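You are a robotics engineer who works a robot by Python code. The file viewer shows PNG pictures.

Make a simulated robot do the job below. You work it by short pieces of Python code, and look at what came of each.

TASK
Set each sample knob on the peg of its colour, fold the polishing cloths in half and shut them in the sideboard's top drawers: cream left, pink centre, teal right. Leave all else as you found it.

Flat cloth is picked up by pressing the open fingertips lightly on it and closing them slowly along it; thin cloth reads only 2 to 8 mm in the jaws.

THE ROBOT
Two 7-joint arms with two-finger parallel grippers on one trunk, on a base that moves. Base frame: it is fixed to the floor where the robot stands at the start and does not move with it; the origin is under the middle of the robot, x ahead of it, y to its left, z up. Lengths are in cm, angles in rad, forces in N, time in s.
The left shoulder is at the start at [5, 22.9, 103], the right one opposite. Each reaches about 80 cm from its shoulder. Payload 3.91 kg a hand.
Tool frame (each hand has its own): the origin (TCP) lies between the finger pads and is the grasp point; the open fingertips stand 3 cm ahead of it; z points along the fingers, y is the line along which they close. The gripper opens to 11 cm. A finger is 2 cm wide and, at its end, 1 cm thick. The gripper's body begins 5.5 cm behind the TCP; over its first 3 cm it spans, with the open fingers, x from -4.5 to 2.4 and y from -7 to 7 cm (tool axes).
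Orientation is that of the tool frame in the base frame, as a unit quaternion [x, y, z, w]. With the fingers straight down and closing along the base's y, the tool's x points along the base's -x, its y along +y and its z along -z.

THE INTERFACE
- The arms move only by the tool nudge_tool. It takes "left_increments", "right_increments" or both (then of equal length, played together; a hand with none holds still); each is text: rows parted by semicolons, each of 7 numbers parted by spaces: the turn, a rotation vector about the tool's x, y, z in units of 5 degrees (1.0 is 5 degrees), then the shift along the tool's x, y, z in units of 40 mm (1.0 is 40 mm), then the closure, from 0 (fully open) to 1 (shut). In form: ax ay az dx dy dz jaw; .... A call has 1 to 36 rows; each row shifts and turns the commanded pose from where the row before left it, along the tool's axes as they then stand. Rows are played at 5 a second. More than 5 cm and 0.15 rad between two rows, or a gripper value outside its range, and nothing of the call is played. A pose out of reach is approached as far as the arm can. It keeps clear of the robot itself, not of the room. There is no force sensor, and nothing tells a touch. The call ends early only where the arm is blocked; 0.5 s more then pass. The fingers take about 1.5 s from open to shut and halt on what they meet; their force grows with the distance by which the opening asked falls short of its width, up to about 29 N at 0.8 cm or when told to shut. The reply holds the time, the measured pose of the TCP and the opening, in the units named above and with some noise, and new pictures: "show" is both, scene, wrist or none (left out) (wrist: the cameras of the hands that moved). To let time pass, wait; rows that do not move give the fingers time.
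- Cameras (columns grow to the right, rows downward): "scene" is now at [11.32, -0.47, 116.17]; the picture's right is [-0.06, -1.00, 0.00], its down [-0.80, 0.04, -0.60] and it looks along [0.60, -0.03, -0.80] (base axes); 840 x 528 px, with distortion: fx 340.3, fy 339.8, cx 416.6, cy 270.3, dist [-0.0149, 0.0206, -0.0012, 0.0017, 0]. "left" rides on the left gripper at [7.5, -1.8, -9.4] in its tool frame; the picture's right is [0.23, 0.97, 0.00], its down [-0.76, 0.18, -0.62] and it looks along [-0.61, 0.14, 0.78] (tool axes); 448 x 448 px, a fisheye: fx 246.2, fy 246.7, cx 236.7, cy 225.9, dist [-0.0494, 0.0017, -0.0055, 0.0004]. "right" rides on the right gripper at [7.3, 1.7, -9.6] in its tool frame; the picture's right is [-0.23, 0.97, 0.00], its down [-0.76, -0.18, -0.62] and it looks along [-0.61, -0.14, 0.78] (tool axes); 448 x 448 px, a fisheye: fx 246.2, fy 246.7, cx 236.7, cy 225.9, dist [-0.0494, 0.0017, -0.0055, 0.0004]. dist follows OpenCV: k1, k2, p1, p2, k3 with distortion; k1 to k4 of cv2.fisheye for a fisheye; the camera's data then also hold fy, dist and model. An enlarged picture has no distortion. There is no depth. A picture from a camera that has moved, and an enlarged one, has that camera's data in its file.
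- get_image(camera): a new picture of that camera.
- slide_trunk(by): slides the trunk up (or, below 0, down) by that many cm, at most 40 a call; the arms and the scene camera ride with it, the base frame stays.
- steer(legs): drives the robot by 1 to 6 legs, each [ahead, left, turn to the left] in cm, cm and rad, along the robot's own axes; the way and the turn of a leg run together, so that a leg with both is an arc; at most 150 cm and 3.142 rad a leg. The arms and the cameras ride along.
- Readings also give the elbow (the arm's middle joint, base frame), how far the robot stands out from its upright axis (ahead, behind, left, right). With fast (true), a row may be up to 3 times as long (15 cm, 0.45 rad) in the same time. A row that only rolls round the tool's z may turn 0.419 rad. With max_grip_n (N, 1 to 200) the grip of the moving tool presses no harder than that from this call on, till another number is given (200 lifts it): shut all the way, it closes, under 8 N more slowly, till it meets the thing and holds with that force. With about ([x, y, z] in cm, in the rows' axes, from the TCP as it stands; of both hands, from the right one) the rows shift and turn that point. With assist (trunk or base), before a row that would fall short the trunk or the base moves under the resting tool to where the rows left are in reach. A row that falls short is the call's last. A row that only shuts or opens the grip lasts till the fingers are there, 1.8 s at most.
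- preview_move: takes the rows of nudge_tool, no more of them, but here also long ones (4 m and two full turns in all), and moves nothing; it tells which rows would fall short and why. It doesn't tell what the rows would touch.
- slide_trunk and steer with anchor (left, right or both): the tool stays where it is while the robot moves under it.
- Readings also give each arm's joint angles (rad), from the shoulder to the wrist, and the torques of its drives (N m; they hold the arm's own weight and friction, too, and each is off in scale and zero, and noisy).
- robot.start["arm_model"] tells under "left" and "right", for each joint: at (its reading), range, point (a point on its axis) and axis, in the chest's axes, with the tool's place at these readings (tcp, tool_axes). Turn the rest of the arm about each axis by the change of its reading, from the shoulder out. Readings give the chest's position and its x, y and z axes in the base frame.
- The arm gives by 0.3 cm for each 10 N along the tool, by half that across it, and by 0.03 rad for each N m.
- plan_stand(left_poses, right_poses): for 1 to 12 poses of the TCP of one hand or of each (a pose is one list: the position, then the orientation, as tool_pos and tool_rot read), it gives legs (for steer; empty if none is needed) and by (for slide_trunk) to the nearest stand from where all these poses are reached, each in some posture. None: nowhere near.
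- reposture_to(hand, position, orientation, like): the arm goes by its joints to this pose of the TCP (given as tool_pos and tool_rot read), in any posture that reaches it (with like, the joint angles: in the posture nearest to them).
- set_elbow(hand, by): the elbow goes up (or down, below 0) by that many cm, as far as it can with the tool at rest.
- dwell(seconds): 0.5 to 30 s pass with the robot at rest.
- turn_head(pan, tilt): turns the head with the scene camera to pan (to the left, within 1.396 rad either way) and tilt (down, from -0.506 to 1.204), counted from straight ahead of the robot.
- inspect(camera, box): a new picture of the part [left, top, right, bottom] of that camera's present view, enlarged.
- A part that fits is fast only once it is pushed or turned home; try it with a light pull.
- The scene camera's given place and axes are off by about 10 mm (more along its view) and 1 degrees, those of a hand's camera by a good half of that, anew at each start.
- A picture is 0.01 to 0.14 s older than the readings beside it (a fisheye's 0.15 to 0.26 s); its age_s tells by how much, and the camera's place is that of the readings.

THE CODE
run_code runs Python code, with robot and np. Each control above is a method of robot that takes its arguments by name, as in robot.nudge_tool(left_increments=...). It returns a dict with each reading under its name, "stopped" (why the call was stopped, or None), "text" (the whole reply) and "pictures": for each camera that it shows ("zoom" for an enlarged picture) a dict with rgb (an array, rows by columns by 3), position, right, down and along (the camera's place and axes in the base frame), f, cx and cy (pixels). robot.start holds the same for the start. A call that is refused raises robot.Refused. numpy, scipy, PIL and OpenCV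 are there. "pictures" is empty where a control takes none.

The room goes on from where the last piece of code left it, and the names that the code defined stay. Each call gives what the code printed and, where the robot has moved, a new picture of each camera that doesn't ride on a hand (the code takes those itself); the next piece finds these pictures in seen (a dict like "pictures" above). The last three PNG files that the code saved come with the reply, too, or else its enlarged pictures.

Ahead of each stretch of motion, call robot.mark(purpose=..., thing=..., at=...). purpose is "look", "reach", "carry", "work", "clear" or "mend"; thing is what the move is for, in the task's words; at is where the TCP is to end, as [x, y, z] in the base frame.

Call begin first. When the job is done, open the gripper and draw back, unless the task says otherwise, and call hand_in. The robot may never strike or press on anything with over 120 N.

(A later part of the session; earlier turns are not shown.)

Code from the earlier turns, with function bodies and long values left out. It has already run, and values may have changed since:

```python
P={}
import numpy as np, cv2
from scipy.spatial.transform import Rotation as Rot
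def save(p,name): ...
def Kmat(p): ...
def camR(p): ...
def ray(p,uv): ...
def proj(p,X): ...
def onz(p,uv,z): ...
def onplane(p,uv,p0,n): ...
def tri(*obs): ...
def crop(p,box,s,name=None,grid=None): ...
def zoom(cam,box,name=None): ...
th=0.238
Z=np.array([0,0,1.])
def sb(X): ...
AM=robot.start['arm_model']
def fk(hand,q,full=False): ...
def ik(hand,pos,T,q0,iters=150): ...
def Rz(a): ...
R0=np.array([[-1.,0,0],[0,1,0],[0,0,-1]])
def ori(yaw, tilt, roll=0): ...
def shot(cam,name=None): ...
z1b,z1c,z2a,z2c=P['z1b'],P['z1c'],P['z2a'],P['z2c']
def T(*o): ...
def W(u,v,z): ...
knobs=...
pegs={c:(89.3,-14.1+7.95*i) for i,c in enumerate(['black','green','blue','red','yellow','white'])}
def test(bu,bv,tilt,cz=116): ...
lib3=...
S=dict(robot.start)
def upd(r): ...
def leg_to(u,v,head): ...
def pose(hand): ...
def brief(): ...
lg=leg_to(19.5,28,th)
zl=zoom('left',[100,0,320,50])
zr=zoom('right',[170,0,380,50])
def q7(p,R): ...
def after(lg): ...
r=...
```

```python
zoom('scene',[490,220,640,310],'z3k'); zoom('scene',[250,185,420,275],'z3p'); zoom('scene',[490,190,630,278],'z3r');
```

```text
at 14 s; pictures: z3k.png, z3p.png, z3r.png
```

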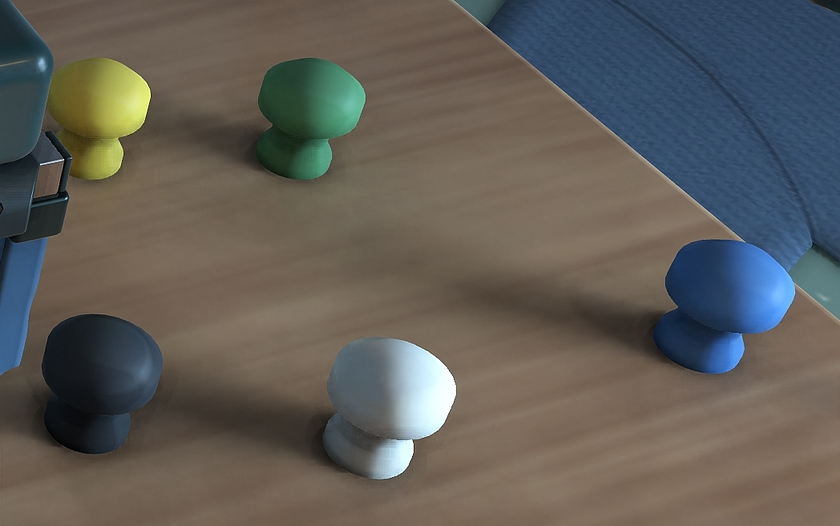

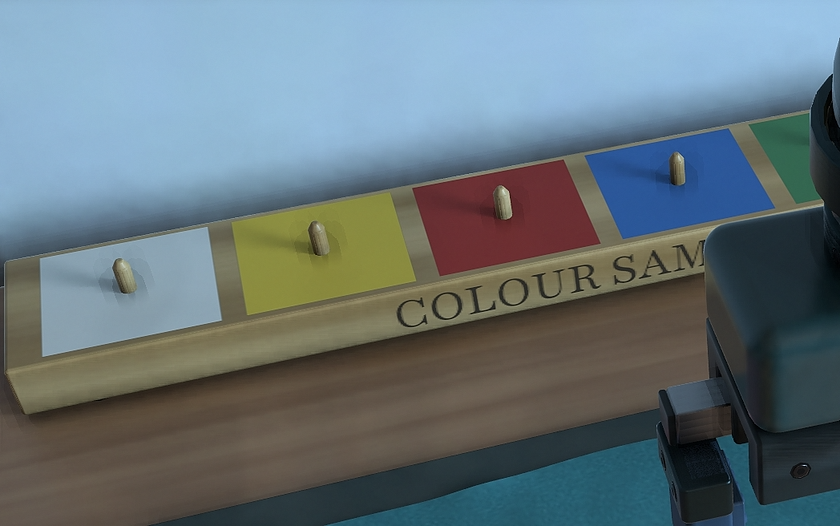

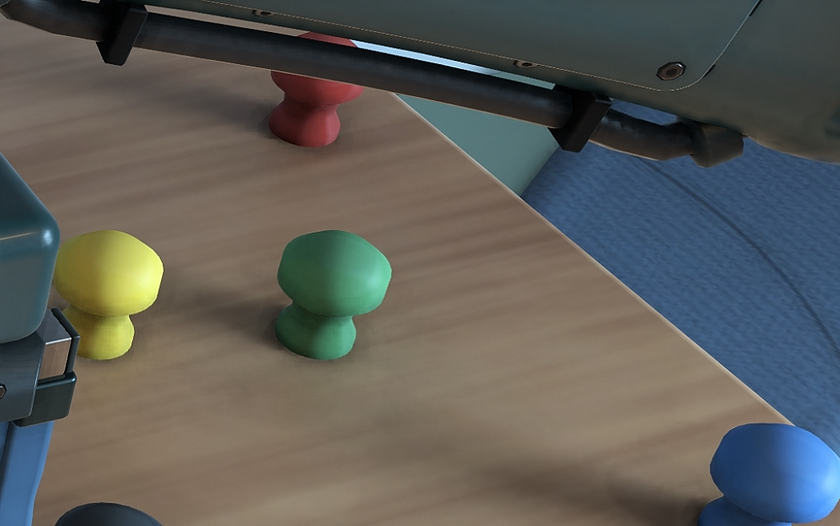

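```python
z3k,z3p,z3r,z1a=P['z3k'],P['z3p'],P['z3r'],P['z1a']
for n,a_,b_,c_ in [('yellow',(359,123),(365,168),(99,98)),('black',(217,214),(252,252),(102,363)),('white',(433,315),(395,338),(392,387)),('green',(542,183),(491,223),(312,98))]:
    print(n,T((z1c,a_),(z2c,b_),(z3k,c_)))
print('blue',sb(onz(z3k,(730,286),88.1)))
print('white peg',T((z1a,(221,213)),(z3p,(127,289))),T((z1a,(224,175)),(z3p,(119,259))))
print('yellow peg',T((z1a,(424,246)),(z3p,(321,251))),T((z1a,(429,207)),(z3p,(316,221))))
print(sb(onz(z3p,[(127,289),(321,251),(504,215),(678,181)],87.9)))
def follow(hand,q,C,Rb,p0,R0_,p1,R1,n=12):
    dv=Rot.from_matrix(R0_.T@R1).as_rotvec(); worst=0
    for s in np.linspace(0,1,n)[1:]:
        p=p0+(p1-p0)*s; R=R0_@Rot.from_rotvec(dv*s).as_matrix()
        q,e,er=ik(hand,Rb.T@(p-C),Rb.T@R,q); worst=max(worst,e)
    return q,worst
def test(bu,bv,phi,tilt,cz=116):
    C=W(bu,bv,cz); Rb=Rz(th+phi); q=np.array(AM['right']['at']); p,R=fk('right',q); p=C+Rb@p; R=Rb@R
    sh=sb(C+Rb@np.array([5,-22.9,0])); print('shoulder',sh)
    for c in knobs:
        for (u,v),z in ((knobs[c],88.2),(pegs[c],91)):
            yaw=np.arctan2(v-sh[1],u-sh[0])*0.6
            R1=ori(th+yaw,tilt); p1=W(u,v,z)-1.3*R1[:,2]
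            q,e=follow('right',q,C,Rb,p,R,p1,R1); p,R=p1,R1
            print(c,z,round(yaw,2),round(e,2),q.round(2), sb(C+Rb@fk('right',q,True)[2][3]))
test(11.5,17,0.7,np.radians(25))
```

```text
yellow (array([ 71.11, -18.46,  89.12]), [0.38, 0.17, 0.45])
black (array([ 59.44, -11.37,  89.22]), [0.32, 0.16, 0.45])
white (array([ 55.56, -19.05,  89.13]), [0.31, 0.16, 0.45])
green (array([ 68.43, -25.56,  89.14]), [0.36, 0.12, 0.43])
blue [ 56.49 -33.89  88.1 ]
white peg (array([87.95, 24.94, 88.96]), [0.38, 0.38]) (array([87.95, 24.9 , 90.4 ]), [0.45, 0.45])
yellow peg (array([87.78, 17.12, 88.99]), [0.37, 0.37]) (array([87.71, 17.08, 90.46]), [0.45, 0.45])
[[89.93 24.85 87.9 ]
 [89.79 16.81 87.9 ]
 [89.66  8.8  87.9 ]
 [89.52  0.77 87.9 ]]
shoulder [ 30.08   2.71 116.  ]
black 88.2 -0.26 2.13 [ 0.87  2.21 -1.62  2.37 -2.35  0.76 -1.54] [ 36.99 -25.58 126.83]
black 91 -0.17 0.0 [ 0.88  1.54 -1.08  1.14 -1.73  0.99 -2.6 ] [ 52.04 -19.24 115.01]
white 88.2 -0.42 0.0 [ 0.87  2.4  -1.8   2.33 -2.38  0.58 -1.54] [ 31.61 -25.17 129.63]
white 91 0.22 0.0 [ 1.21  0.76 -1.09  1.   -2.18  1.28 -2.46] [ 60.24   1.97 108.59]
blue 88.2 -0.56 0.01 [ 0.62  2.36 -1.89  1.92 -1.95  0.14 -1.84] [ 35.51 -23.06 132.49]
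blue 91 -0.01 0.0 [ 0.73  1.25 -0.66  1.29 -2.09  1.25 -2.47] [ 55.26 -14.09 109.01]
yellow 88.2 -0.28 0.0 [ 0.37  2.07 -1.25  1.81 -1.75  0.43 -2.  ] [ 44.98 -21.45 128.63]
yellow 91 0.15 0.01 [ 0.93  0.86 -0.65  1.18 -2.36  1.41 -2.52] [ 58.44  -3.1  104.72]
green 88.2 -0.38 0.0 [ 0.27  2.15 -1.41  1.75 -1.46  0.2  -2.2 ] [ 44.59 -20.35 130.94]
green 91 -0.09 0.0 [ 0.37  1.31 -0.26  1.25 -2.07  1.24 -2.56] [ 53.02 -16.96 108.8 ]
red 88.2 -0.37 0.0 [ 0.48  1.83 -1.36  1.05 -0.93  0.58 -2.97] [ 47.9  -22.15 121.44]
red 91 0.07 0.01 [ 0.77  1.01 -0.51  1.27 -2.3   1.4  -2.52] [ 56.83  -8.51 104.87]
at 14 s; pictures: none, as the robot has not moved
```

```python
lg=leg_to(12,21,th+0.5); print(lg)
robot.mark(purpose='reach',thing='sample knobs',at=list(W(53.2,27,101)))
r=upd(robot.steer(legs=[lg])); brief()
r=upd(robot.turn_head(pan=-0.75,tilt=0.65)); P['s4']=r['pictures']['scene']
shot('right','r4');
```

```text
[-2.81, 0.94, 0.563]
t 16.2 base [11.88 21.23] 0.735 chest [ 12.34  21.21 116.11]
  left [40.29 51.82 99.45] z [ 0.  0. -1.] y [-0.47  0.88  0.  ] w 10.99 q [1.438, 0.714, -1.337, 2.03, -1.597, 1.745, -1.838] elb [ 18.4   71.84 113.03]
  right [ 53.46  26.97 100.92] z [ 0. -0. -1.] y [-0.47  0.88 -0.  ] w 11.0 q [1.449, 0.731, -1.29, 2.042, -1.564, 1.789, -1.843] elb [ 58.06  -1.77 113.41]
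at 17 s; pictures: scene, r4.png
```

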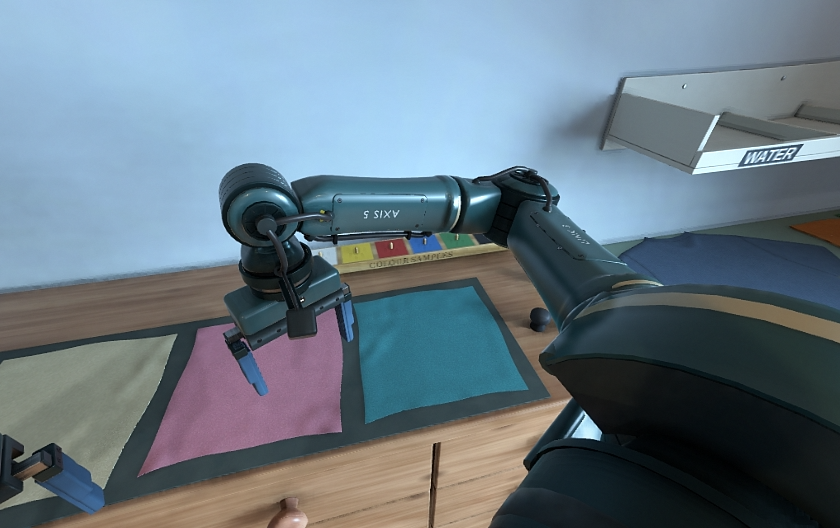

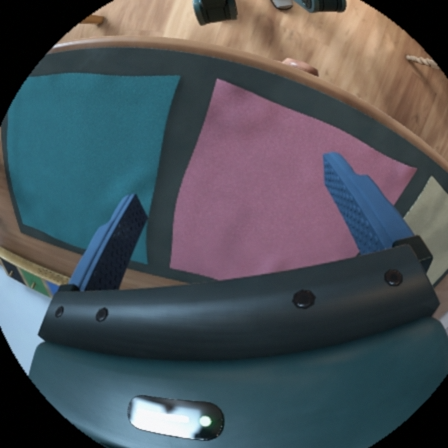

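```python
import pickle
zoom('scene',[330,215,510,325],'z4p'); zoom('scene',[340,270,580,430],'z4t'); zoom('scene',[120,320,380,490],'z4k')
zoom('right',[0,40,240,280],'zr4'); zoom('right',[200,40,440,280],'zr4b'); shot('left','l4')
pickle.dump(P,open('P.pkl','wb'))
print(P.keys())
# rough corner points
z3d=P['z3d']
pts={'teal_nl':onz(z3d,(294,277),85.7),'teal_nr':onz(z3d,(608,178),85.7),'teal_fl':onz(z3d,(258,35),85.7),'pink_nr':onz(z3d,(247,298),85.7),'pink_fr':onz(z3d,(223,46),85.7),
 'mat_nr':onz(z3d,(649,188),85.5),'pink_nl':onz(P['s4'],(138,476),85.7),'teal_fr':onz(P['s4'],(472,286),85.7),'mat_fr':onz(P['s4'],(476,278),85.5),'cream_fr':onz(P['s4'],(177,334),85.7),'pink_fl':onz(P['s4'],(198,328),85.7)}
for k,v in pts.items(): print(k,sb(v))
save(P['z4p'],'a.png');save(P['z4t'],'b.png');save(np.hstack([P['zr4']['rgb'],P['zr4b']['rgb']]),'c.png')
```

```text
dict_keys(['s0', 'l0', 'r0', 's1', 'z1a', 'z1b', 'z1c', 'zlw', 'zrw', 'zlw2', 'zrw2', 's2', 'l2', 'r2', 'z2a', 'z2c', 'zl2', 'zr2', 's3', 'l3', 'r3', 'zl3', 'zr3', 'z3d', 'z3k', 'z3p', 'z3r', 's4', 'r4', 'z4p', 'z4t', 'z4k', 'zr4', 'zr4b', 'l4'])
teal_nl [49.92 20.6  85.7 ]
teal_nr [49.09 -4.26 85.7 ]
teal_fl [75.13 19.45 85.7 ]
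pink_nr [49.59 23.9  85.7 ]
pink_fr [74.81 22.81 85.7 ]
mat_nr [47.26 -6.92 85.5 ]
pink_nl [50.91 48.89 85.7 ]
teal_fr [74.8  -5.34 85.7 ]
mat_fr [77.34 -7.33 85.5 ]
cream_fr [75.66 51.18 85.7 ]
pink_fl [76.31 47.88 85.7 ]
at 17 s; pictures: a.png, b.png, c.png
```

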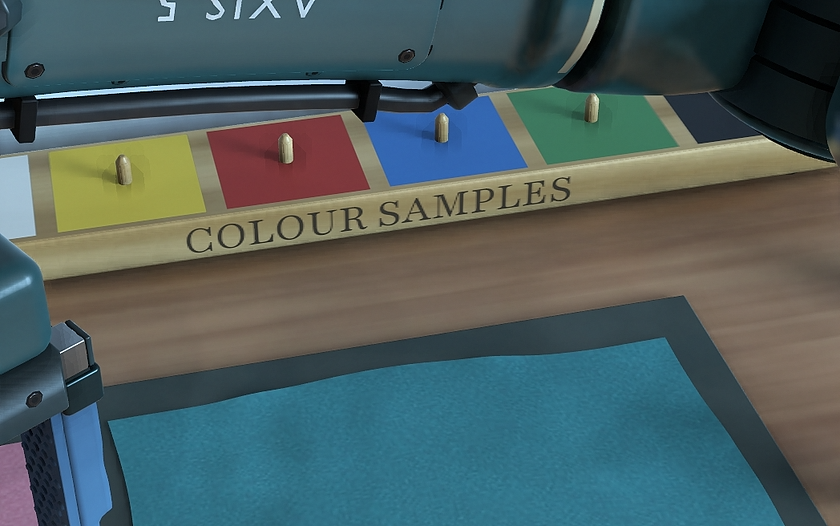

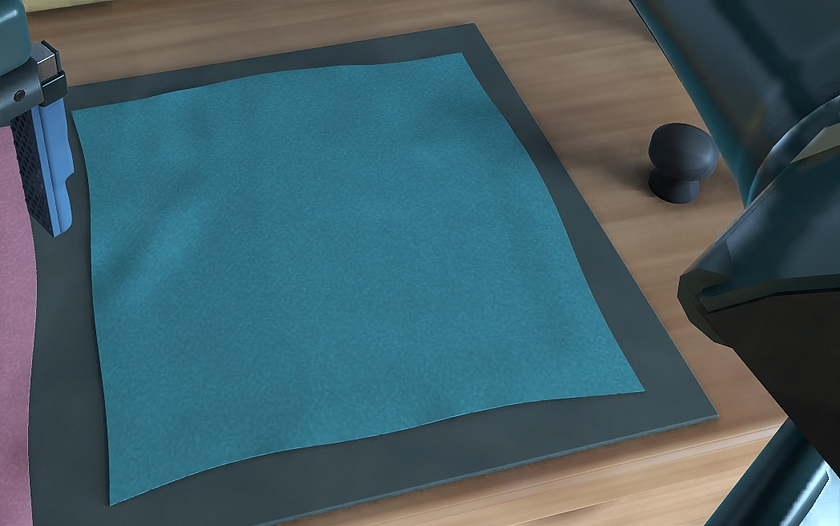

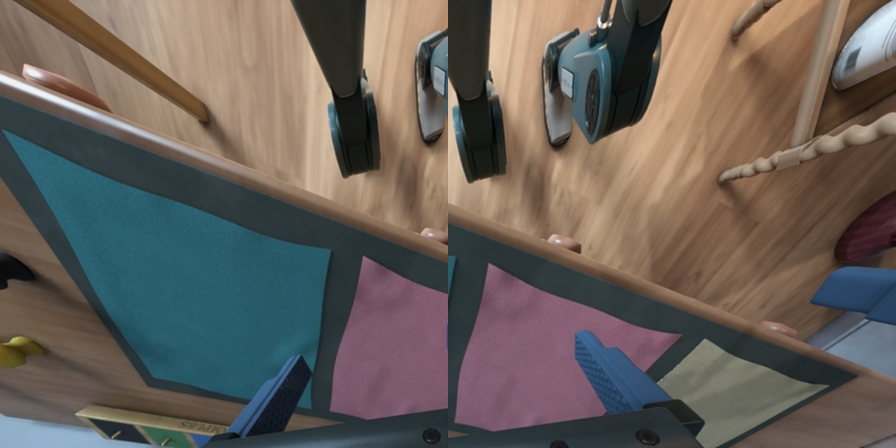

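```python
lib4=r'''
from scipy.optimize import least_squares
CAL={'scene':np.zeros(6),'left':np.zeros(6),'right':np.zeros(6)}
def camname(p):
    if 'cam' in p: return p['cam']
    if p['rgb'].shape[1]==448 or p['rgb'].shape[0]==448 and p['rgb'].shape[1]<=448: return None
    return 'scene'
def cal(p,c=None,n=None):
    c=CAL[p['cam']] if c is None else c
    R=camR(p); u,_,vt=np.linalg.svd(R); R=u@vt
    q=dict(p); pos=np.array(p['position'])+R@c[:3]; R2=R@Rot.from_rotvec(c[3:]).as_matrix()
    if n is not None: pos=pos+n[:3]; R2=Rot.from_rotvec(n[3:]).as_matrix()@R2
    q['position']=pos; q['right'],q['down'],q['along']=R2.T
    return q
def subpix(p,uv,w=5):
    g=p['rgb'].astype(np.float32)
    # least squares corner over the three colour channels
    uv=np.array(uv,float)
    for it in range(8):
        A=np.zeros((2,2));b=np.zeros(2)
        pt=cv2.getRectSubPix(g,(2*w+3,2*w+3),(float(uv[0]),float(uv[1])))
        gx=(pt[1:-1,2:]-pt[1:-1,:-2]);gy=(pt[2:,1:-1]-pt[:-2,1:-1])
        yy,xx=np.mgrid[-w:w+1,-w:w+1]; wt=(np.exp(-(xx**2+yy**2)/(w*w))*(1-np.exp(-(xx**2+yy**2)/4.)))
        a=(gx*gx).sum(2)*wt;bb=(gx*gy).sum(2)*wt;c=(gy*gy).sum(2)*wt
        A=np.array([[a.sum(),bb.sum()],[bb.sum(),c.sum()]]);b=np.array([(a*xx+bb*yy).sum(),(bb*xx+c*yy).sum()])
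        d=np.linalg.solve(A,b); uv=uv+np.clip(d,-2,2)
    return uv
def shot(cam,name=None,show=True):
    r=robot.get_image(camera=cam); p=r['pictures'][cam]; p['cam']=cam
    if name:
        P[name]=p
        if show: save(p,name+'.png')
    return p
def zoom(cam,box,name=None,show=True):
    r=robot.inspect(camera=cam,box=[int(round(x)) for x in box]); z=r['pictures']['zoom']; z['cam']=cam
    if name:
        P[name]=z
        if show: save(z,name+'.png')
    return z
def ba(OBS,extra=None,verbose=True):
    names=sorted({n for o in OBS.values() for n in o if sum(n in oo for oo in OBS.values())>1})
    grp={}; gi={}
    for k in OBS: key=(P[k]['cam'],)+tuple(np.round(P[k]['position'],2)); gi[k]=grp.setdefault(key,len(grp))
    X0=np.array([tri(*[(cal(P[k]),o[n]) for k,o in OBS.items() if n in o])[0] for n in names])
    cams=['scene','left','right']; sg={'scene':[.6,.6,1,.012,.012,.012],'left':[.4,.4,.5,.007,.007,.007],'right':[.4,.4,.5,.007,.007,.007]}
    D={k:([names.index(n) for n in o if n in names],np.atleast_2d(ray(dict(P[k],right=[1,0,0],down=[0,1,0],along=[0,0,1]),[o[n] for n in o if n in names]))) for k,o in OBS.items()}
    def res(x,det=False):
        C=x[:18].reshape(3,6); N=x[18:18+6*len(grp)].reshape(-1,6); X=x[18+6*len(grp):].reshape(-1,3); out=[]; dd={}
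        for k in OBS:
            q=cal(P[k],C[cams.index(P[k]['cam'])],N[gi[k]]); idx,d=D[k]
            c=(X[idx]-q['position'])@camR(q); dist=np.linalg.norm(c,axis=1)[:,None]
            e=(c/dist-d)/np.hypot(1.0/P[k]['f'],0.03/dist); out.append(e.ravel()); dd[k]=dict(zip([names[i] for i in idx],np.linalg.norm(e,axis=1).round(1)))
        if det: return dd
        out+= [(C/np.array([sg[c] for c in cams])).ravel(),(N/[.08,.08,.08,.001,.001,.001]).ravel()]
        if extra: out.append(extra(dict(zip(cams,C)),dict(zip(names,X))))
        return np.concatenate(out)
    x0=np.r_[np.concatenate([CAL[c] for c in cams]),np.zeros(6*len(grp)),X0.ravel()]
    s=least_squares(res,x0,loss='soft_l1',f_scale=2,x_scale='jac')
    x=s.x; cov=np.linalg.pinv(s.jac.T@s.jac); sd=np.sqrt(np.diag(cov))
    for i,c in enumerate(cams):
        CAL[c]=x[6*i:6*i+6].copy()
        if verbose: print(c,CAL[c][:3],np.degrees(CAL[c][3:]),'+-',sd[6*i:6*i+3],np.degrees(sd[6*i+3:6*i+6]))
    if verbose:
        for k,d in res(x,True).items():
            bad={n:float(v) for n,v in d.items() if v>2}
            if bad: print('  ',k,bad)
    return dict(zip(names,x[18+6*len(grp):].reshape(-1,3))),{k:x[18+6*gi[k]:24+6*gi[k]] for k in OBS}
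'''
open('lib4.py','w').write(lib4); exec(lib4)
for k,p in P.items():
    p['cam']='left' if k[0]=='l' or k[:2]=='zl' else 'right' if k[0]=='r' or k[:2]=='zr' else 'scene'
C_={
'z1a':{'w_fl':(168,171),'w_fr':(333,197),'w_nl':(105,230),'w_nr':(279,260),'y_fl':(358,202),'y_fr':(536,228),'y_nl':(307,265),'y_nr':(494,296),'r_fl':(562,233)},
'z1b':{'b_fr':(171,177),'b_nr':(155,253),'g_fl':(202,182),'g_nl':(187,259),'g_fr':(417,216),'g_nr':(417,298),'k_fl':(450,222),'k_nl':(452,304),'k_fr':(682,258),'k_nr':(700,346),'mat_fr':(277,469),'teal_fr':(201,494)},
'z1c':{'mat_fr':(85,74),'teal_fr':(46,88),'mat_nr':(51,413)},
'z2a':{'b_fr':(459,228),'b_nr':(448,273),'g_fl':(475,231),'g_nl':(464,277),'g_fr':(573,251),'g_nr':(569,300),'k_fl':(588,254),'k_nl':(585,304),'k_fr':(694,275),'k_nr':(696,328),'mat_fr':(500,387),'teal_fr':(464,402),'teal_fl':(104,309),'pink_fr':(60,300)},
'z2c':{'mat_fr':(173,115),'teal_fr':(143,127),'mat_nr':(126,407)},
'z3p':{'w_fl':(40,257),'w_fr':(207,227),'w_nl':(43,356),'w_nr':(222,320),'y_fl':(232,223),'y_fr':(391,193),'y_nl':(247,314),'y_nr':(416,280),'r_fl':(413,188),'r_fr':(564,160),'r_nl':(440,275),'r_nr':(600,243),'b_fl':(585,155),'b_fr':(730,128),'b_nl':(623,238),'b_nr':(775,208),'g_fl':(749,125)},
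'z3d':{'teal_nl':(294,277),'teal_nr':(608,178),'teal_fl':(258,35),'pink_nr':(247,298),'pink_fr':(223,46),'mat_nr':(649,187)},
'z4p':{'y_fl':(49,152),'y_fr':(187,134),'y_nl':(57,232),'y_nr':(206,211),'r_fl':(207,131),'r_fr':(340,114),'r_nl':(226,209),'r_nr':(370,189),'b_nl':(389,186),'b_nr':(527,167),'g_nl':(546,164),'g_nr':(678,146),'mat_fr':(684,296),'teal_fr':(666,338),'teal_fl':(108,421)},
'z4t':{'mat_fr':(474,23),'teal_fr':(461,53),'teal_fl':(72,111),'teal_nl':(110,505),'teal_nr':(645,391),'mat_nr':(717,414)},
's4':{'pink_nl':(138,476),'pink_nr':(342,432),'cream_fr':(177,334)},
's3':{'pink_nl':(82,493)},
'zr4':{'teal_nr':(3,129),'teal_nl':(330,250),'pink_nr':(363,256),'mat_fr':(146,385),'teal_fl':(312,409),'pink_fr':(331,411)},
'zr4b':{'pink_nr':(489-448,264),'pink_nl':(682-448,335),'cream_nr':(706-448,339),'cream_nl':(829-448,385)},
'r3':{'teal_nr':(138,113),'teal_nl':(387,69),'pink_nr':(412,66)},
'zr3':{'teal_nl':(682-448,654-448),'pink_nr':(726-448,632-448),'pink_fr':(665-448,826-448)},
'zr2':{'mat_nr':(669-448,322),'teal_nr':(693-448,327)},
'l3':{'teal_nl':(133,71),'pink_nr':(167,67),'pink_nl':(404,130),'cream_nr':(421,138)},
'zl3':{'teal_nl':(261,665-448),'pink_nr':(294,667-448),'mat_fr':(134,818-448),'teal_fr':(141,809-448)},
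'zl2':{'teal_nr':(307,335)},
}
OBS={}
for k,o in C_.items():
    OBS[k]={}
    for n,uv in o.items():
        s_=subpix(P[k],uv,4); OBS[k][n]=s_ if np.linalg.norm(s_-uv)<2.2 else np.array(uv,float)
PT,NZ=ba(OBS)
for n,x in PT.items(): print(n,sb(x))
```

```text
scene [-0.01 -0.05 -1.92] [ 0.02 -0.06 -0.06] +- [0.22 0.32 0.31] [0.22 0.22 0.18]
left [-0.3   0.47 -0.45] [-0.1  -0.36  0.52] +- [0.22 0.28 0.35] [0.38 0.31 0.28]
right [ 0.5  -0.34  1.22] [-0.3   0.11 -0.1 ] +- [0.21 0.26 0.35] [0.34 0.25 0.22]
   r3 {'pink_nr': 2.4}
   zr3 {'pink_fr': 4.5}
b_fr [91.21 -2.06 89.61]
b_nl [86.35  4.6  88.22]
b_nr [84.43 -1.95 89.5 ]
cream_nr [48.55 50.45 88.99]
g_fl [91.24 -3.04 89.58]
g_fr [91.35 -9.98 89.49]
g_nl [84.59 -2.99 89.41]
g_nr [84.41 -9.92 89.43]
k_fl [ 91.41 -11.03  89.45]
k_fr [ 91.8  -18.14  89.23]
k_nl [ 84.04 -10.86  89.56]
k_nr [ 83.81 -17.76  89.6 ]
mat_fr [75.74 -6.81 87.11]
mat_nr [45.99 -6.4  87.  ]
pink_fr [72.83 23.24 87.68]
pink_nl [48.99 49.02 87.44]
pink_nr [48.29 24.41 87.37]
r_fl [91.64 12.85 89.54]
r_fr [91.52  5.89 89.5 ]
r_nl [84.56 12.96 89.5 ]
r_nr [84.56  5.99 89.39]
teal_fl [73.69 20.07 87.31]
teal_fr [73.06 -4.77 87.17]
teal_nl [48.73 21.13 87.06]
teal_nr [47.93 -3.79 87.09]
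w_fl [92.12 28.79 89.46]
w_fr [91.77 21.83 89.51]
w_nl [84.94 28.9  89.48]
w_nr [84.85 21.95 89.47]
y_fl [91.66 20.78 89.52]
y_fr [91.33 13.85 89.69]
y_nl [84.76 20.89 89.47]
y_nr [84.78 13.94 89.44]
at 17 s; pictures: none, as the robot has not moved
```

```python
a1=zoom('right',[95,180,170,255],'zrf1',0);a2=zoom('right',[305,140,380,215],'zrf2',0)
a3=zoom('left',[110,140,185,215],'zlf1',0);a4=zoom('left',[305,175,380,250],'zlf2',0)
save(np.vstack([np.hstack([a1['rgb'],a2['rgb']]),np.hstack([a3['rgb'],a4['rgb']])]),'a.png')
zoom('scene',[215,270,375,405],'z4f'); zoom('scene',[0,425,140,520],'z4g')
print(P['z4f']['rgb'].shape)
for h,ks in (('right',('zrf1','zrf2','z4f')),('left',('zlf1','zlf2','z4g'))):
    p,R=pose(h)
    for k in ks: print(k,proj(P[k],[p+R@np.array([x,y,3]) for y in(-5.5,5.5) for x in (-1,1)]).round(0).tolist())
```

```text
(526, 840, 3)
zrf1 [[404.0, 252.0], [340.0, 134.0], [1201.0, 98.0], [1203.0, -48.0]]
zrf2 [[-631.0, 454.0], [-690.0, 346.0], [103.0, 312.0], [105.0, 178.0]]
z4f [[577.0, 244.0], [609.0, 277.0], [257.0, 435.0], [285.0, 479.0]]
zlf1 [[246.0, 331.0], [244.0, 182.0], [1071.0, 488.0], [1139.0, 368.0]]
zlf2 [[-758.0, 147.0], [-761.0, -0.0], [55.0, 302.0], [122.0, 184.0]]
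z4g [[374.0, 442.0], [385.0, 547.0], [-689.0, 1091.0], [-728.0, 1255.0]]
at 17 s; pictures: a.png, z4f.png, z4g.png
```

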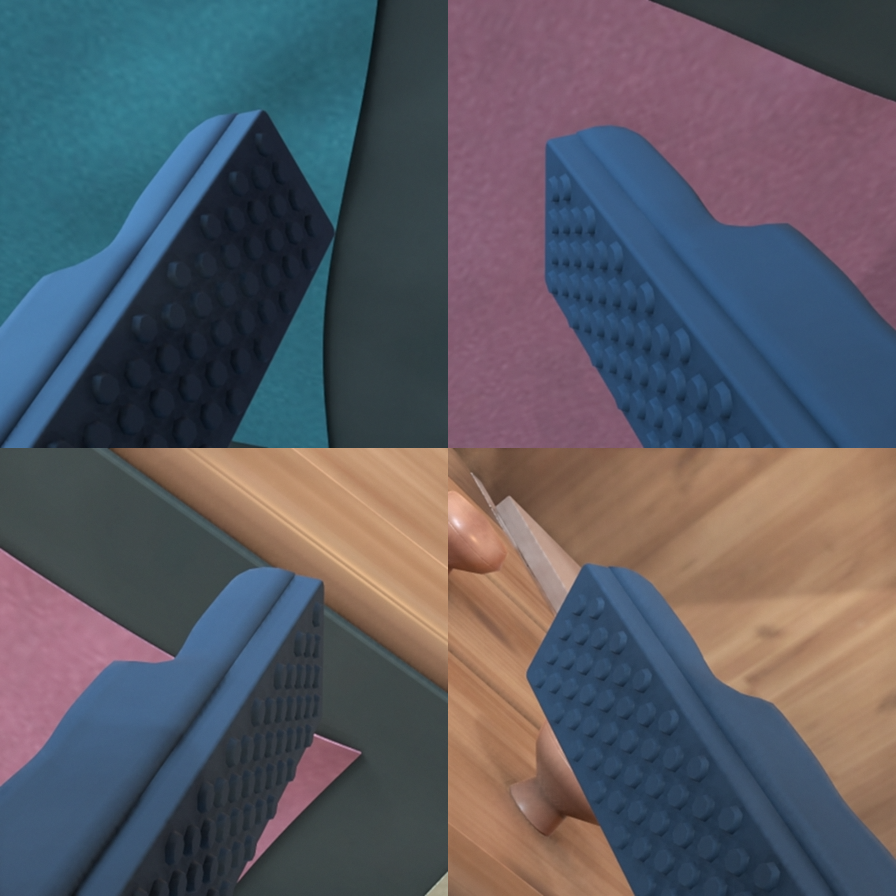

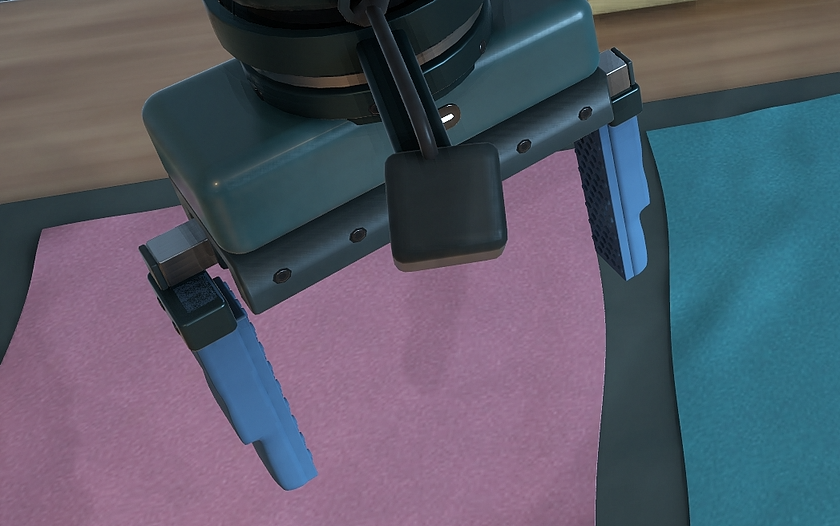

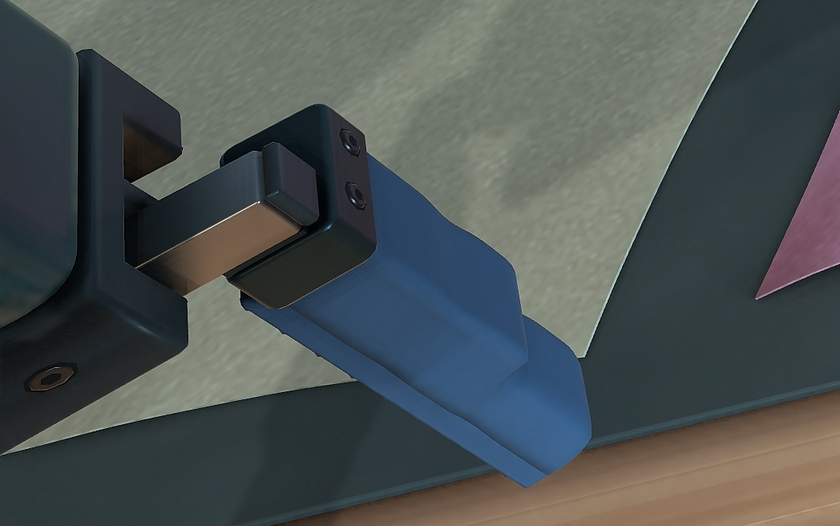

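```python
FO=[]  # (picture, world point, pixel, sigma cm)
def addf(k,hand,obs,sig):
    p,R=pose(hand); w=S[hand+'_gripper_width']/2
    for (sx,sy),uv in obs.items(): FO.append((P[k],p+R@np.array([sx,sy*w,3.]),uv,sig))
addf('zrf1','right',{(-1,-1):(335,235),(1,-1):(262,110)},.04); addf('zrf2','right',{(-1,1):(98,281),(1,1):(100,141)},.04)
addf('zlf1','left',{(-1,-1):(321,270),(1,-1):(324,130)},.04); addf('zlf2','left',{(-1,1):(79,230),(1,1):(139,117)},.04)
addf('z4f','right',{(1,-1):(627,281),(1,1):(318,473)},.12); addf('z4g','left',{(1,-1):(528,489)},.12)
def extra(C,X,det=False):
    out=[]
    for p,Xw,uv,sig in FO:
        q=cal(p,C[p['cam']]); d=ray(q,uv); v=Xw-q['position']; out.append((v-d*(v@d))/sig)
    return np.array(out) if det else np.concatenate(out)
OBS['z4f']={'pink_fl':(42,229),'teal_fl':(647,131)}
OBS['z4g']={'cream_nr':(586,358),'pink_nl':(755,299)}
OBS['zlf1']={'pink_nl':None}; del OBS['zlf1']
del OBS['zr3']['pink_fr']
PT,NZ=ba(OBS,extra)
print(np.linalg.norm(extra(CAL,None,True),axis=1))
for n,x in PT.items(): print(n,sb(x))
for h,k in (('right','r4'),('left','l4')):
    p,R=pose(h); print(h,R.T@(P[k]['position']-p), R.T@(cal(P[k])['position']-p))
```

```text
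scene [-0.09 -0.59 -2.16] [-0.08  0.11  0.17] +- [0.18 0.19 0.13] [0.21 0.18 0.13]
left [-0.64  0.87 -0.92] [-0.29 -0.07  0.78] +- [0.09 0.1  0.06] [0.36 0.27 0.17]
right [0.47 0.15 1.1 ] [-0.11  0.21 -0.12] +- [0.07 0.07 0.05] [0.29 0.23 0.14]
[0.87 0.8  1.79 1.08 1.   0.61 0.6  1.14 1.04 0.44 1.1 ]
b_fr [91.69 -2.42 89.8 ]
b_nl [86.86  4.3  88.4 ]
b_nr [84.85 -2.28 89.71]
cream_nr [48.85 52.16 88.02]
g_fl [91.71 -3.41 89.77]
g_fr [ 91.72 -10.38  89.7 ]
g_nl [85.   -3.32 89.61]
g_nr [ 84.77 -10.28  89.65]
k_fl [ 91.77 -11.43  89.65]
k_fr [ 92.15 -18.58  89.43]
k_nl [ 84.37 -11.22  89.79]
k_nr [ 84.11 -18.15  89.82]
mat_fr [76.07 -7.1  87.33]
mat_nr [46.1  -6.52 87.35]
pink_fr [74.03 23.24 87.35]
pink_nl [49.18 48.92 88.14]
pink_nr [48.46 24.37 87.93]
r_fl [92.27 12.57 89.7 ]
r_fr [92.11  5.56 89.66]
r_nl [85.11 12.72 89.68]
r_nr [85.07  5.7  89.58]
teal_fl [74.25 19.91 87.46]
teal_fr [73.36 -5.04 87.41]
teal_nl [48.89 21.1  87.59]
teal_nr [48.1  -3.92 87.39]
w_fl [92.92 28.64 89.6 ]
w_fr [92.49 21.62 89.66]
w_nl [85.64 28.78 89.64]
w_nr [85.48 21.77 89.64]
y_fl [92.36 20.56 89.67]
y_fr [91.95 13.58 89.86]
y_nl [85.38 20.7  89.65]
y_nr [85.34 13.71 89.63]
right [ 7.4   1.66 -9.76] [ 6.51  1.94 -8.99]
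left [ 7.35 -1.76 -9.12] [  7.1   -2.35 -10.38]
at 17 s; pictures: none, as the robot has not moved
```

```python
np.set_printoptions(precision=4)
for k in ('l0','l2','l3','l4','r0','r2','r3','r4','s0','s1','s2','s3','s4'): print(k,P[k]['position'],P[k]['along'],P[k]['down'])
for i in range(3):
    r=robot.get_image(camera='right'); print(r['text'],r.keys(), r['pictures']['right']['position'])
r=robot.preview_move(right_increments='0 0 0 0 0 0 0'); print(r['text'])
np.set_printoptions(precision=2)
```

```text
l0 [31.83 12.03 95.67] [ 0.6067  0.1405 -0.7823] [0.7617 0.1786 0.6228]
l2 [ 31.85  11.92 108.57] [ 0.607   0.142  -0.7819] [0.7612 0.1787 0.6234]
l3 [ 38.79  41.12 108.67] [ 0.572   0.2467 -0.7822] [0.7185 0.3094 0.6229]
l4 [ 22.66  53.67 108.58] [ 0.3575  0.5103 -0.7822] [0.4473 0.6417 0.623 ]
r0 [ 31.67 -12.88  97.58] [ 0.6076 -0.1425 -0.7813] [ 0.7609 -0.1775  0.6241]
r2 [ 31.64 -12.77 110.41] [ 0.607  -0.1401 -0.7823] [ 0.7614 -0.1795  0.623 ]
r3 [ 43.19  16.8  110.62] [ 0.6235 -0.0316 -0.7811] [ 0.7802 -0.0402  0.6244]
r4 [ 38.96  35.14 110.67] [ 0.5441  0.3005 -0.7833] [0.6858 0.3785 0.6216]
s0 [ 11.32  -0.47 116.17] [ 0.6025 -0.0339 -0.7974] [-0.7961  0.0447 -0.6035]
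s1 [ 10.52   5.77 117.65] [ 0.5817  0.4421 -0.6827] [-0.5436 -0.4131 -0.7307]
s2 [ 10.54   5.77 130.6 ] [ 0.5815  0.4422 -0.6828] [-0.5437 -0.4132 -0.7306]
s3 [ 21.94  23.17 130.69] [ 0.7252 -0.0894 -0.6827] [-0.6775  0.0835 -0.7307]
s4 [ 18.98  25.23 131.69] [ 0.7969 -0.0159 -0.6038] [-0.6037  0.0121 -0.7971]
taken dict_keys(['stopped', 'text', 'taken', 'pictures']) [ 38.96  35.14 110.67]
taken dict_keys(['stopped', 'text', 'taken', 'pictures']) [ 38.96  35.14 110.67]
taken dict_keys(['stopped', 'text', 'taken', 'pictures']) [ 38.96  35.14 110.67]
every row is in reach
at 17 s; pictures: scene
```

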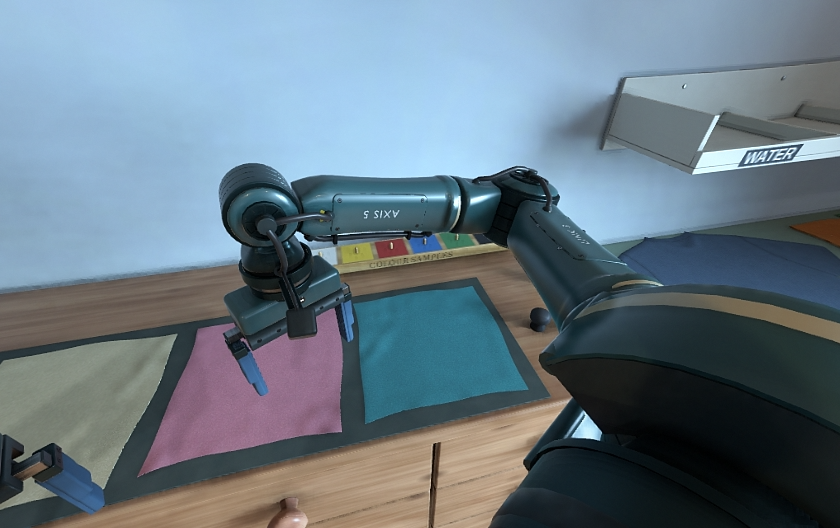

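```python
lib5=r'''
from scipy.ndimage import map_coordinates, gaussian_filter, gaussian_filter1d
MOUNT={'right':(np.array([7.33,1.69,-9.62]),None),'left':(np.array([7.48,-1.76,-9.38]),None)}
def orth(R): u,_,vt=np.linalg.svd(R); return u@vt
def basis(ax):
    ax=ax/np.linalg.norm(ax); a=np.cross(ax,[1,0,0] if abs(ax[0])<.8 else [0,1,0]); a/=np.linalg.norm(a); return a,np.cross(ax,a),ax
def sil(p,prof,X,ax=np.array([0,0,1.]),step=3):
    a,b,ax=basis(ax); t=np.linspace(0,2*np.pi,48,endpoint=False); ring=np.outer(np.cos(t),a)+np.outer(np.sin(t),b)
    rs=[proj(p,X+ax*z+ring*max(r,1e-3)) for r,z in prof]
    allp=np.vstack(rs); lo=np.floor(allp.min(0))-4; hi=np.ceil(allp.max(0))+4
    s=max(1.,300/(hi-lo).max()); m=np.zeros(((hi-lo)[::-1]*s).astype(int)+1,np.uint8)
    for r1,r2 in zip(rs[:-1],rs[1:]):
        h=cv2.convexHull(((np.vstack([r1,r2])-lo)*s*16).astype(np.int32)); cv2.fillConvexPoly(m,h,255,shift=4)
    c=max(cv2.findContours(m,cv2.RETR_EXTERNAL,cv2.CHAIN_APPROX_NONE)[0],key=len)[:,0].astype(float)
    c=gaussian_filter1d(c,2,axis=0,mode='wrap'); tg=np.roll(c,-3,0)-np.roll(c,3,0); tg/=np.linalg.norm(tg,axis=1)[:,None]
    k=max(1,len(c)//140)
    return (c/s+lo)[::k],np.c_[-tg[:,1],tg[:,0]][::k]
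def sdf2(prof,r,z):
    A=np.array(prof[:-1],float);B=np.array(prof[1:],float); Q=np.stack([r,z],-1)[...,None,:]
    t=np.clip(((Q-A)*(B-A)).sum(-1)/np.maximum(((B-A)**2).sum(-1),1e-9),0,1)
    d=np.linalg.norm(Q-A-t[...,None]*(B-A),axis=-1).min(-1)
    pz=np.array(prof)[:,1]+np.arange(len(prof))*1e-6; ins=(z>pz[0])&(z<pz[-1])&(r<np.interp(z,pz,np.array(prof)[:,0]))
    return np.where(ins,-d,d)
def raydist(o,d,prof,X,ax):
    ax=ax/np.linalg.norm(ax); H=prof[-1][1]; Rm=max(r for r,z in prof); L=np.hypot(H/2,Rm)*1.1
    t0=(X+ax*H/2-o)@d.T; 
    def f(t):
        Q=o+d[:,None,:]*t[...,None]-X; z=Q@ax; r=np.linalg.norm(Q-z[...,None]*ax,axis=-1); return sdf2(prof,r,z)
    t=t0[:,None]+np.linspace(-L,L,41); v=f(t); tb=t[np.arange(len(t)),v.argmin(1)]
    return f(tb[:,None]+np.linspace(-L/20,L/20,13)).min(1)
def edges(p,c,n,N,ok=None):
    im=p.get('_sm')
    if im is None: im=p['_sm']=gaussian_filter(np.sqrt(p['rgb'].astype(np.float32))*16,(0.7,0.7,0))
    s=np.arange(-N-1,N+1.01,0.5); Q=c[:,None,:]+n[:,None,:]*s[None,:,None]
    v=np.stack([map_coordinates(im[...,i],[Q[...,1],Q[...,0]],order=1,mode='nearest') for i in range(3)],-1)
    dv=v[:,4:]-v[:,:-4]; m=dv.mean(-1,keepdims=True); g=np.sqrt((m[...,0]**2)+2*((dv-m)**2).sum(-1)); ss=s[2:-2]
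    g2=g*np.exp(-0.5*(ss/(N*0.9))**2); i=np.clip(g2.argmax(1),1,len(ss)-2); j=np.arange(len(c))
    a,b,cc=g[j,i-1],g[j,i],g[j,i+1]; off=np.clip(0.5*(a-cc)/np.minimum(a-2*b+cc,-1e-6),-1,1)*0.5
    e=c+n*(ss[i]+off)[:,None]; h,w=im.shape[:2]
    good=(b>6)&(c[:,0]>1)&(c[:,1]>1)&(c[:,0]<w-2)&(c[:,1]<h-2)
    if ok is not None: good&=ok(e)
    return e[good]
def fitrev(ps,prof,X,ax=np.array([0,0,1.]),free='xy',Ns=(.5,.3,.15,.08),oks=None,sig=None,pri=None):
    # surface of revolution fitted to its outlines; Ns: search widths in cm
    X=np.array(X,float); ax=np.array(ax,float); X00=X.copy(); ax00=ax.copy(); a,b,_=basis(ax00); x=np.zeros(5)
    mask=np.array(['x' in free,'y' in free,'z' in free,'t' in free,'t' in free])
    def un(y):
        x=np.zeros(5); x[mask]=y; A=ax00+a*x[3]+b*x[4]; return X00+x[:3],A/np.linalg.norm(A),x
    y=np.zeros(mask.sum())
    for N in Ns:
        E=[]
        for i,p in enumerate(ps):
            c,n=sil(p,prof,X,ax); px=p['f']/np.linalg.norm(X-p['position'])
            E.append(edges(p,c,n,max(2.,N*px),oks[i] if oks else None))
        D=[np.atleast_2d(ray(p,e)) for p,e in zip(ps,E)]
        def res(y):
            X_,A,x=un(y); o=[raydist(np.array(p['position']),d,prof,X_,A) for p,d in zip(ps,D)]
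            if pri is not None: o.append(x*0.1/np.array(pri))
            return np.concatenate(o)
        s=least_squares(res,y,loss='cauchy',f_scale=max(N/4,0.015),diff_step=None,x_scale=1.0,jac=lambda y:np.stack([(res(y+e*2e-3)-res(y-e*2e-3))/4e-3 for e in np.eye(len(y))],1),max_nfev=15)
        y=s.x; X,ax,_=un(y)
    return X,ax,float(np.median(abs(s.fun))),E
def overlay(p,items,E=None,box=None,s=1):
    im=p['rgb'].copy()
    if s!=1: im=cv2.resize(im,None,fx=s,fy=s,interpolation=cv2.INTER_CUBIC)
    for prof,X,ax in items:
        c,n=sil(p,prof,np.array(X,float),np.array(ax,float))
        for u in (c+.5)*s-.5: cv2.circle(im,(int(round(u[0])),int(round(u[1]))),0,(255,0,255),-1)
    if E is not None:
        for u in (E+.5)*s-.5: cv2.circle(im,(int(round(u[0])),int(round(u[1]))),0,(0,255,255),-1)
    if box is not None: im=im[int(max(0,box[1])*s):int(box[3]*s),int(max(0,box[0])*s):int(box[2]*s)]
    return im
'''
open('lib5.py','w').write(lib5); exec(lib5)
# nominal mounts
for h,ks in (('right',['r0']),('left',['l0'])):
    R=Rot.from_quat(robot.start[h+'_tool_rot']).as_matrix(); Rs=[R.T@camR(P[ks[0]]), R0.T@camR(P[h[0]+'2']), pose(h)[1].T@camR(P[h[0]+'4'])]
    MOUNT[h]=(MOUNT[h][0],orth(np.mean(Rs,0))); print(MOUNT[h][1].T)
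def toolof(p):
    t,Rm=MOUNT[p['cam']]; R=orth(camR(p))@Rm.T; return np.array(p['position'])-R@t,R
FO=[]
def addw(k,obs,w,sig=.03):
    p,R=toolof(P[k])
    for (sx,sy),uv in obs.items(): FO.append((P[k],p+R@np.array([sx,sy*w/2,3.]),uv,sig))
addw('zrf1',{(-1,-1):(335,235),(1,-1):(262,110)},11); addw('zrf2',{(-1,1):(98,281),(1,1):(100,141)},11)
addw('zlf1',{(-1,-1):(321,270),(1,-1):(324,130)},11); addw('zlf2',{(-1,1):(79,230),(1,1):(139,117)},11)
addf('z4f','right',{(1,-1):(627,281),(1,1):(318,473)},.12); addf('z4g','left',{(1,-1):(528,489)},.12)
for k in ('b_nl',): 
    for o in OBS.values(): o.pop(k,None)
def extra(C,X,det=False):
    out=[]
    for p,Xw,uv,sig in FO:
        q=cal(p,C[p['cam']]); d=ray(q,uv); v=Xw-q['position']; out.append((v-d*(v@d))/sig)
    if det: return np.array(out)
    zs=np.array([x[2] for n,x in X.items() if n[1]=='_']); out.append((zs-zs.mean())/0.02); out.append([(X['mat_fr'][2]-X['mat_nr'][2])/0.02])
    return np.concatenate(out)
PT,NZ=ba(OBS,extra); print(np.linalg.norm(extra(CAL,None,True),axis=1))
for n,x in PT.items(): print(n,sb(x))
```

```text
[[-0.23  0.97 -0.  ]
 [-0.76 -0.18 -0.62]
 [-0.61 -0.14  0.78]]
[[ 0.23  0.97  0.  ]
 [-0.76  0.18 -0.62]
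 [-0.61  0.14  0.78]]
scene [-0.07 -0.56 -2.17] [-0.03  0.11  0.19] +- [0.16 0.12 0.13] [0.12 0.17 0.12]
left [-0.66  0.87 -0.68] [-0.18 -0.15  0.78] +- [0.08 0.09 0.05] [0.33 0.26 0.14]
right [0.48 0.14 1.  ] [-0.25  0.11 -0.12] +- [0.06 0.07 0.04] [0.28 0.22 0.12]
   r3 {'pink_nr': 2.1}
   zl3 {'teal_fr': 2.1}
[0.97 0.83 2.11 1.55 1.22 0.51 1.11 1.26 1.11 0.36 1.19]
b_fr [91.86 -2.46 89.74]
b_nr [84.85 -2.29 89.74]
cream_nr [48.93 52.23 87.89]
g_fl [91.84 -3.45 89.74]
g_fr [ 91.7  -10.39  89.74]
g_nl [84.84 -3.31 89.74]
g_nr [ 84.67 -10.28  89.74]
k_fl [ 91.64 -11.43  89.74]
k_fr [ 91.46 -18.42  89.74]
k_nl [ 84.53 -11.27  89.74]
k_nr [ 84.34 -18.24  89.74]
mat_fr [76.06 -7.12 87.37]
mat_nr [46.1  -6.52 87.37]
pink_fr [73.99 23.2  87.43]
pink_nl [49.25 48.97 88.02]
pink_nr [48.49 24.36 87.9 ]
r_fl [92.27 12.55 89.74]
r_fr [92.05  5.55 89.74]
r_nl [85.08 12.7  89.74]
r_nr [84.89  5.72 89.74]
teal_fl [74.2  19.89 87.53]
teal_fr [73.34 -5.05 87.45]
teal_nl [48.92 21.09 87.56]
teal_nr [48.08 -3.93 87.43]
w_fl [92.74 28.58 89.74]
w_fr [92.42 21.6  89.74]
w_nl [85.55 28.73 89.74]
w_nr [85.39 21.74 89.74]
y_fl [92.32 20.53 89.74]
y_fr [92.22 13.56 89.75]
y_nl [85.29 20.67 89.74]
y_nr [85.22 13.69 89.74]
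at 17 s; pictures: none, as the robot has not moved
```

```python
th=0.217
U=np.array([np.cos(th),np.sin(th),0]);V=np.array([-np.sin(th),np.cos(th),0])
def cp(k): return cal(P[k],None,NZ.get(k,NZ.get({'z3k':'z3p','z3r':'z3p'}.get(k))))
heads={'yellow':[(359,123),(365,168),(99,98)],'black':[(217,214),(252,252),(102,363)],'white':[(433,315),(395,338),(392,387)],'green':[(542,183),(491,223),(312,98)],'red':[(659,102),(587,152)]}
KN={}
for n,l in heads.items():
    X,e=tri(*[(cp(k),uv) for k,uv in zip(('z1c','z2c','z3k'),l)]); KN[n]=X; print(n,sb(X),e)
KN['blue']=onz(cp('z3k'),(730,286),KN['white'][2])
prof=np.array([(0,0),(1.3,0),(1.3,0.25),(0.9,1.2),(0.95,1.7),(1.65,2.2),(1.9,2.8),(1.55,3.5),(0.7,3.95),(0,4.0)])
views=[('green','z3k'),('green','z1c'),('green','z3r'),('blue','z3k'),('yellow','z1c'),('red','z1c'),('green','z2c'),('white','z3k')]
Xs=[np.r_[KN[n][:2],87.05] for n,k in views]; ps=[cp(k) for n,k in views]
for N in (.5,.3,.15,.1,.06):
    D=[]
    for i,p in enumerate(ps):
        Xs[i],_,m,E=fitrev([p],prof,Xs[i],Ns=(N,)); D.append(ray(p,E[0]))
    def unp(y):
        pr=prof.copy(); pr[1,0]=pr[2,0]=y[0]; pr[2,1]=y[1]; pr[3:9]=y[2:14].reshape(6,2); pr[9,1]=y[14]; return pr
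    y0=np.r_[prof[1,0],prof[2,1],prof[3:9].ravel(),prof[9,1],np.zeros(2*len(ps))]
    def res(y):
        pr=unp(y); return np.concatenate([raydist(p['position'],d,pr,X+np.r_[y[15+2*i:17+2*i],0],Z) for i,(p,d,X) in enumerate(zip(ps,D,Xs))]+[(y-y0)*0.1])
    s=least_squares(res,y0,loss='cauchy',f_scale=max(.02,N/4),jac=lambda y:np.stack([(res(y+e*3e-3)-res(y))/3e-3 for e in np.eye(len(y))],1),max_nfev=6)
    prof=unp(s.x); Xs=[X+np.r_[s.x[15+2*i:17+2*i],0] for i,X in enumerate(Xs)]
    print(N,np.median(abs(s.fun)))
print(prof.tolist())
for v,X in zip(views,Xs): print(v,sb(X))
ims=[]
for p,X in zip(ps,Xs):
    c=proj(p,X+2*Z).astype(int); ims.append(cv2.resize(overlay(p,[(prof,X,Z)],box=(c[0]-70,c[1]-70,c[0]+70,c[1]+70),s=2),(280,280)))
save(np.vstack([np.hstack(ims[:4]),np.hstack(ims[4:])]),'a.png')
```

```text
yellow [ 72.   -18.15  89.75] [0.04, 0.04, 0.04]
black [ 59.78 -11.02  89.91] [0.03, 0.05, 0.02]
white [ 55.84 -18.95  89.88] [0.02, 0.04, 0.03]
green [ 69.28 -25.47  89.82] [0.03, 0.0, 0.03]
red [ 80.18 -32.62  90.07] [0.02, 0.02]
0.5 0.011098678700941736
0.3 0.006117266612775979
0.15 0.0032463844553139716
0.1 0.003076173507851234
0.06 0.002878869608647611
[[0.0, 0.0], [1.3489672796215848, 0.0], [1.3489672796215848, 0.39565078857514197], [1.0034517151679314, 1.000284951884814], [1.089459553832445, 1.691979065079105], [1.7969210323137066, 2.3133113097946136], [1.797161967534938, 3.205584117238699], [1.5255842471289243, 3.443635359911393], [1.1018648951906473, 3.8034393467683127], [0.0, 4.037264494556443]]
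('green', 'z3k') [ 69.32 -25.47  87.05]
('green', 'z1c') [ 69.35 -25.44  87.05]
('green', 'z3r') [ 69.31 -25.47  87.05]
('blue', 'z3k') [ 56.09 -32.39  87.05]
('yellow', 'z1c') [ 72.   -18.07  87.05]
('red', 'z1c') [ 80.72 -32.83  87.05]
('green', 'z2c') [ 69.32 -25.44  87.05]
('white', 'z3k') [ 55.93 -18.99  87.05]
at 17 s; pictures: a.png
```

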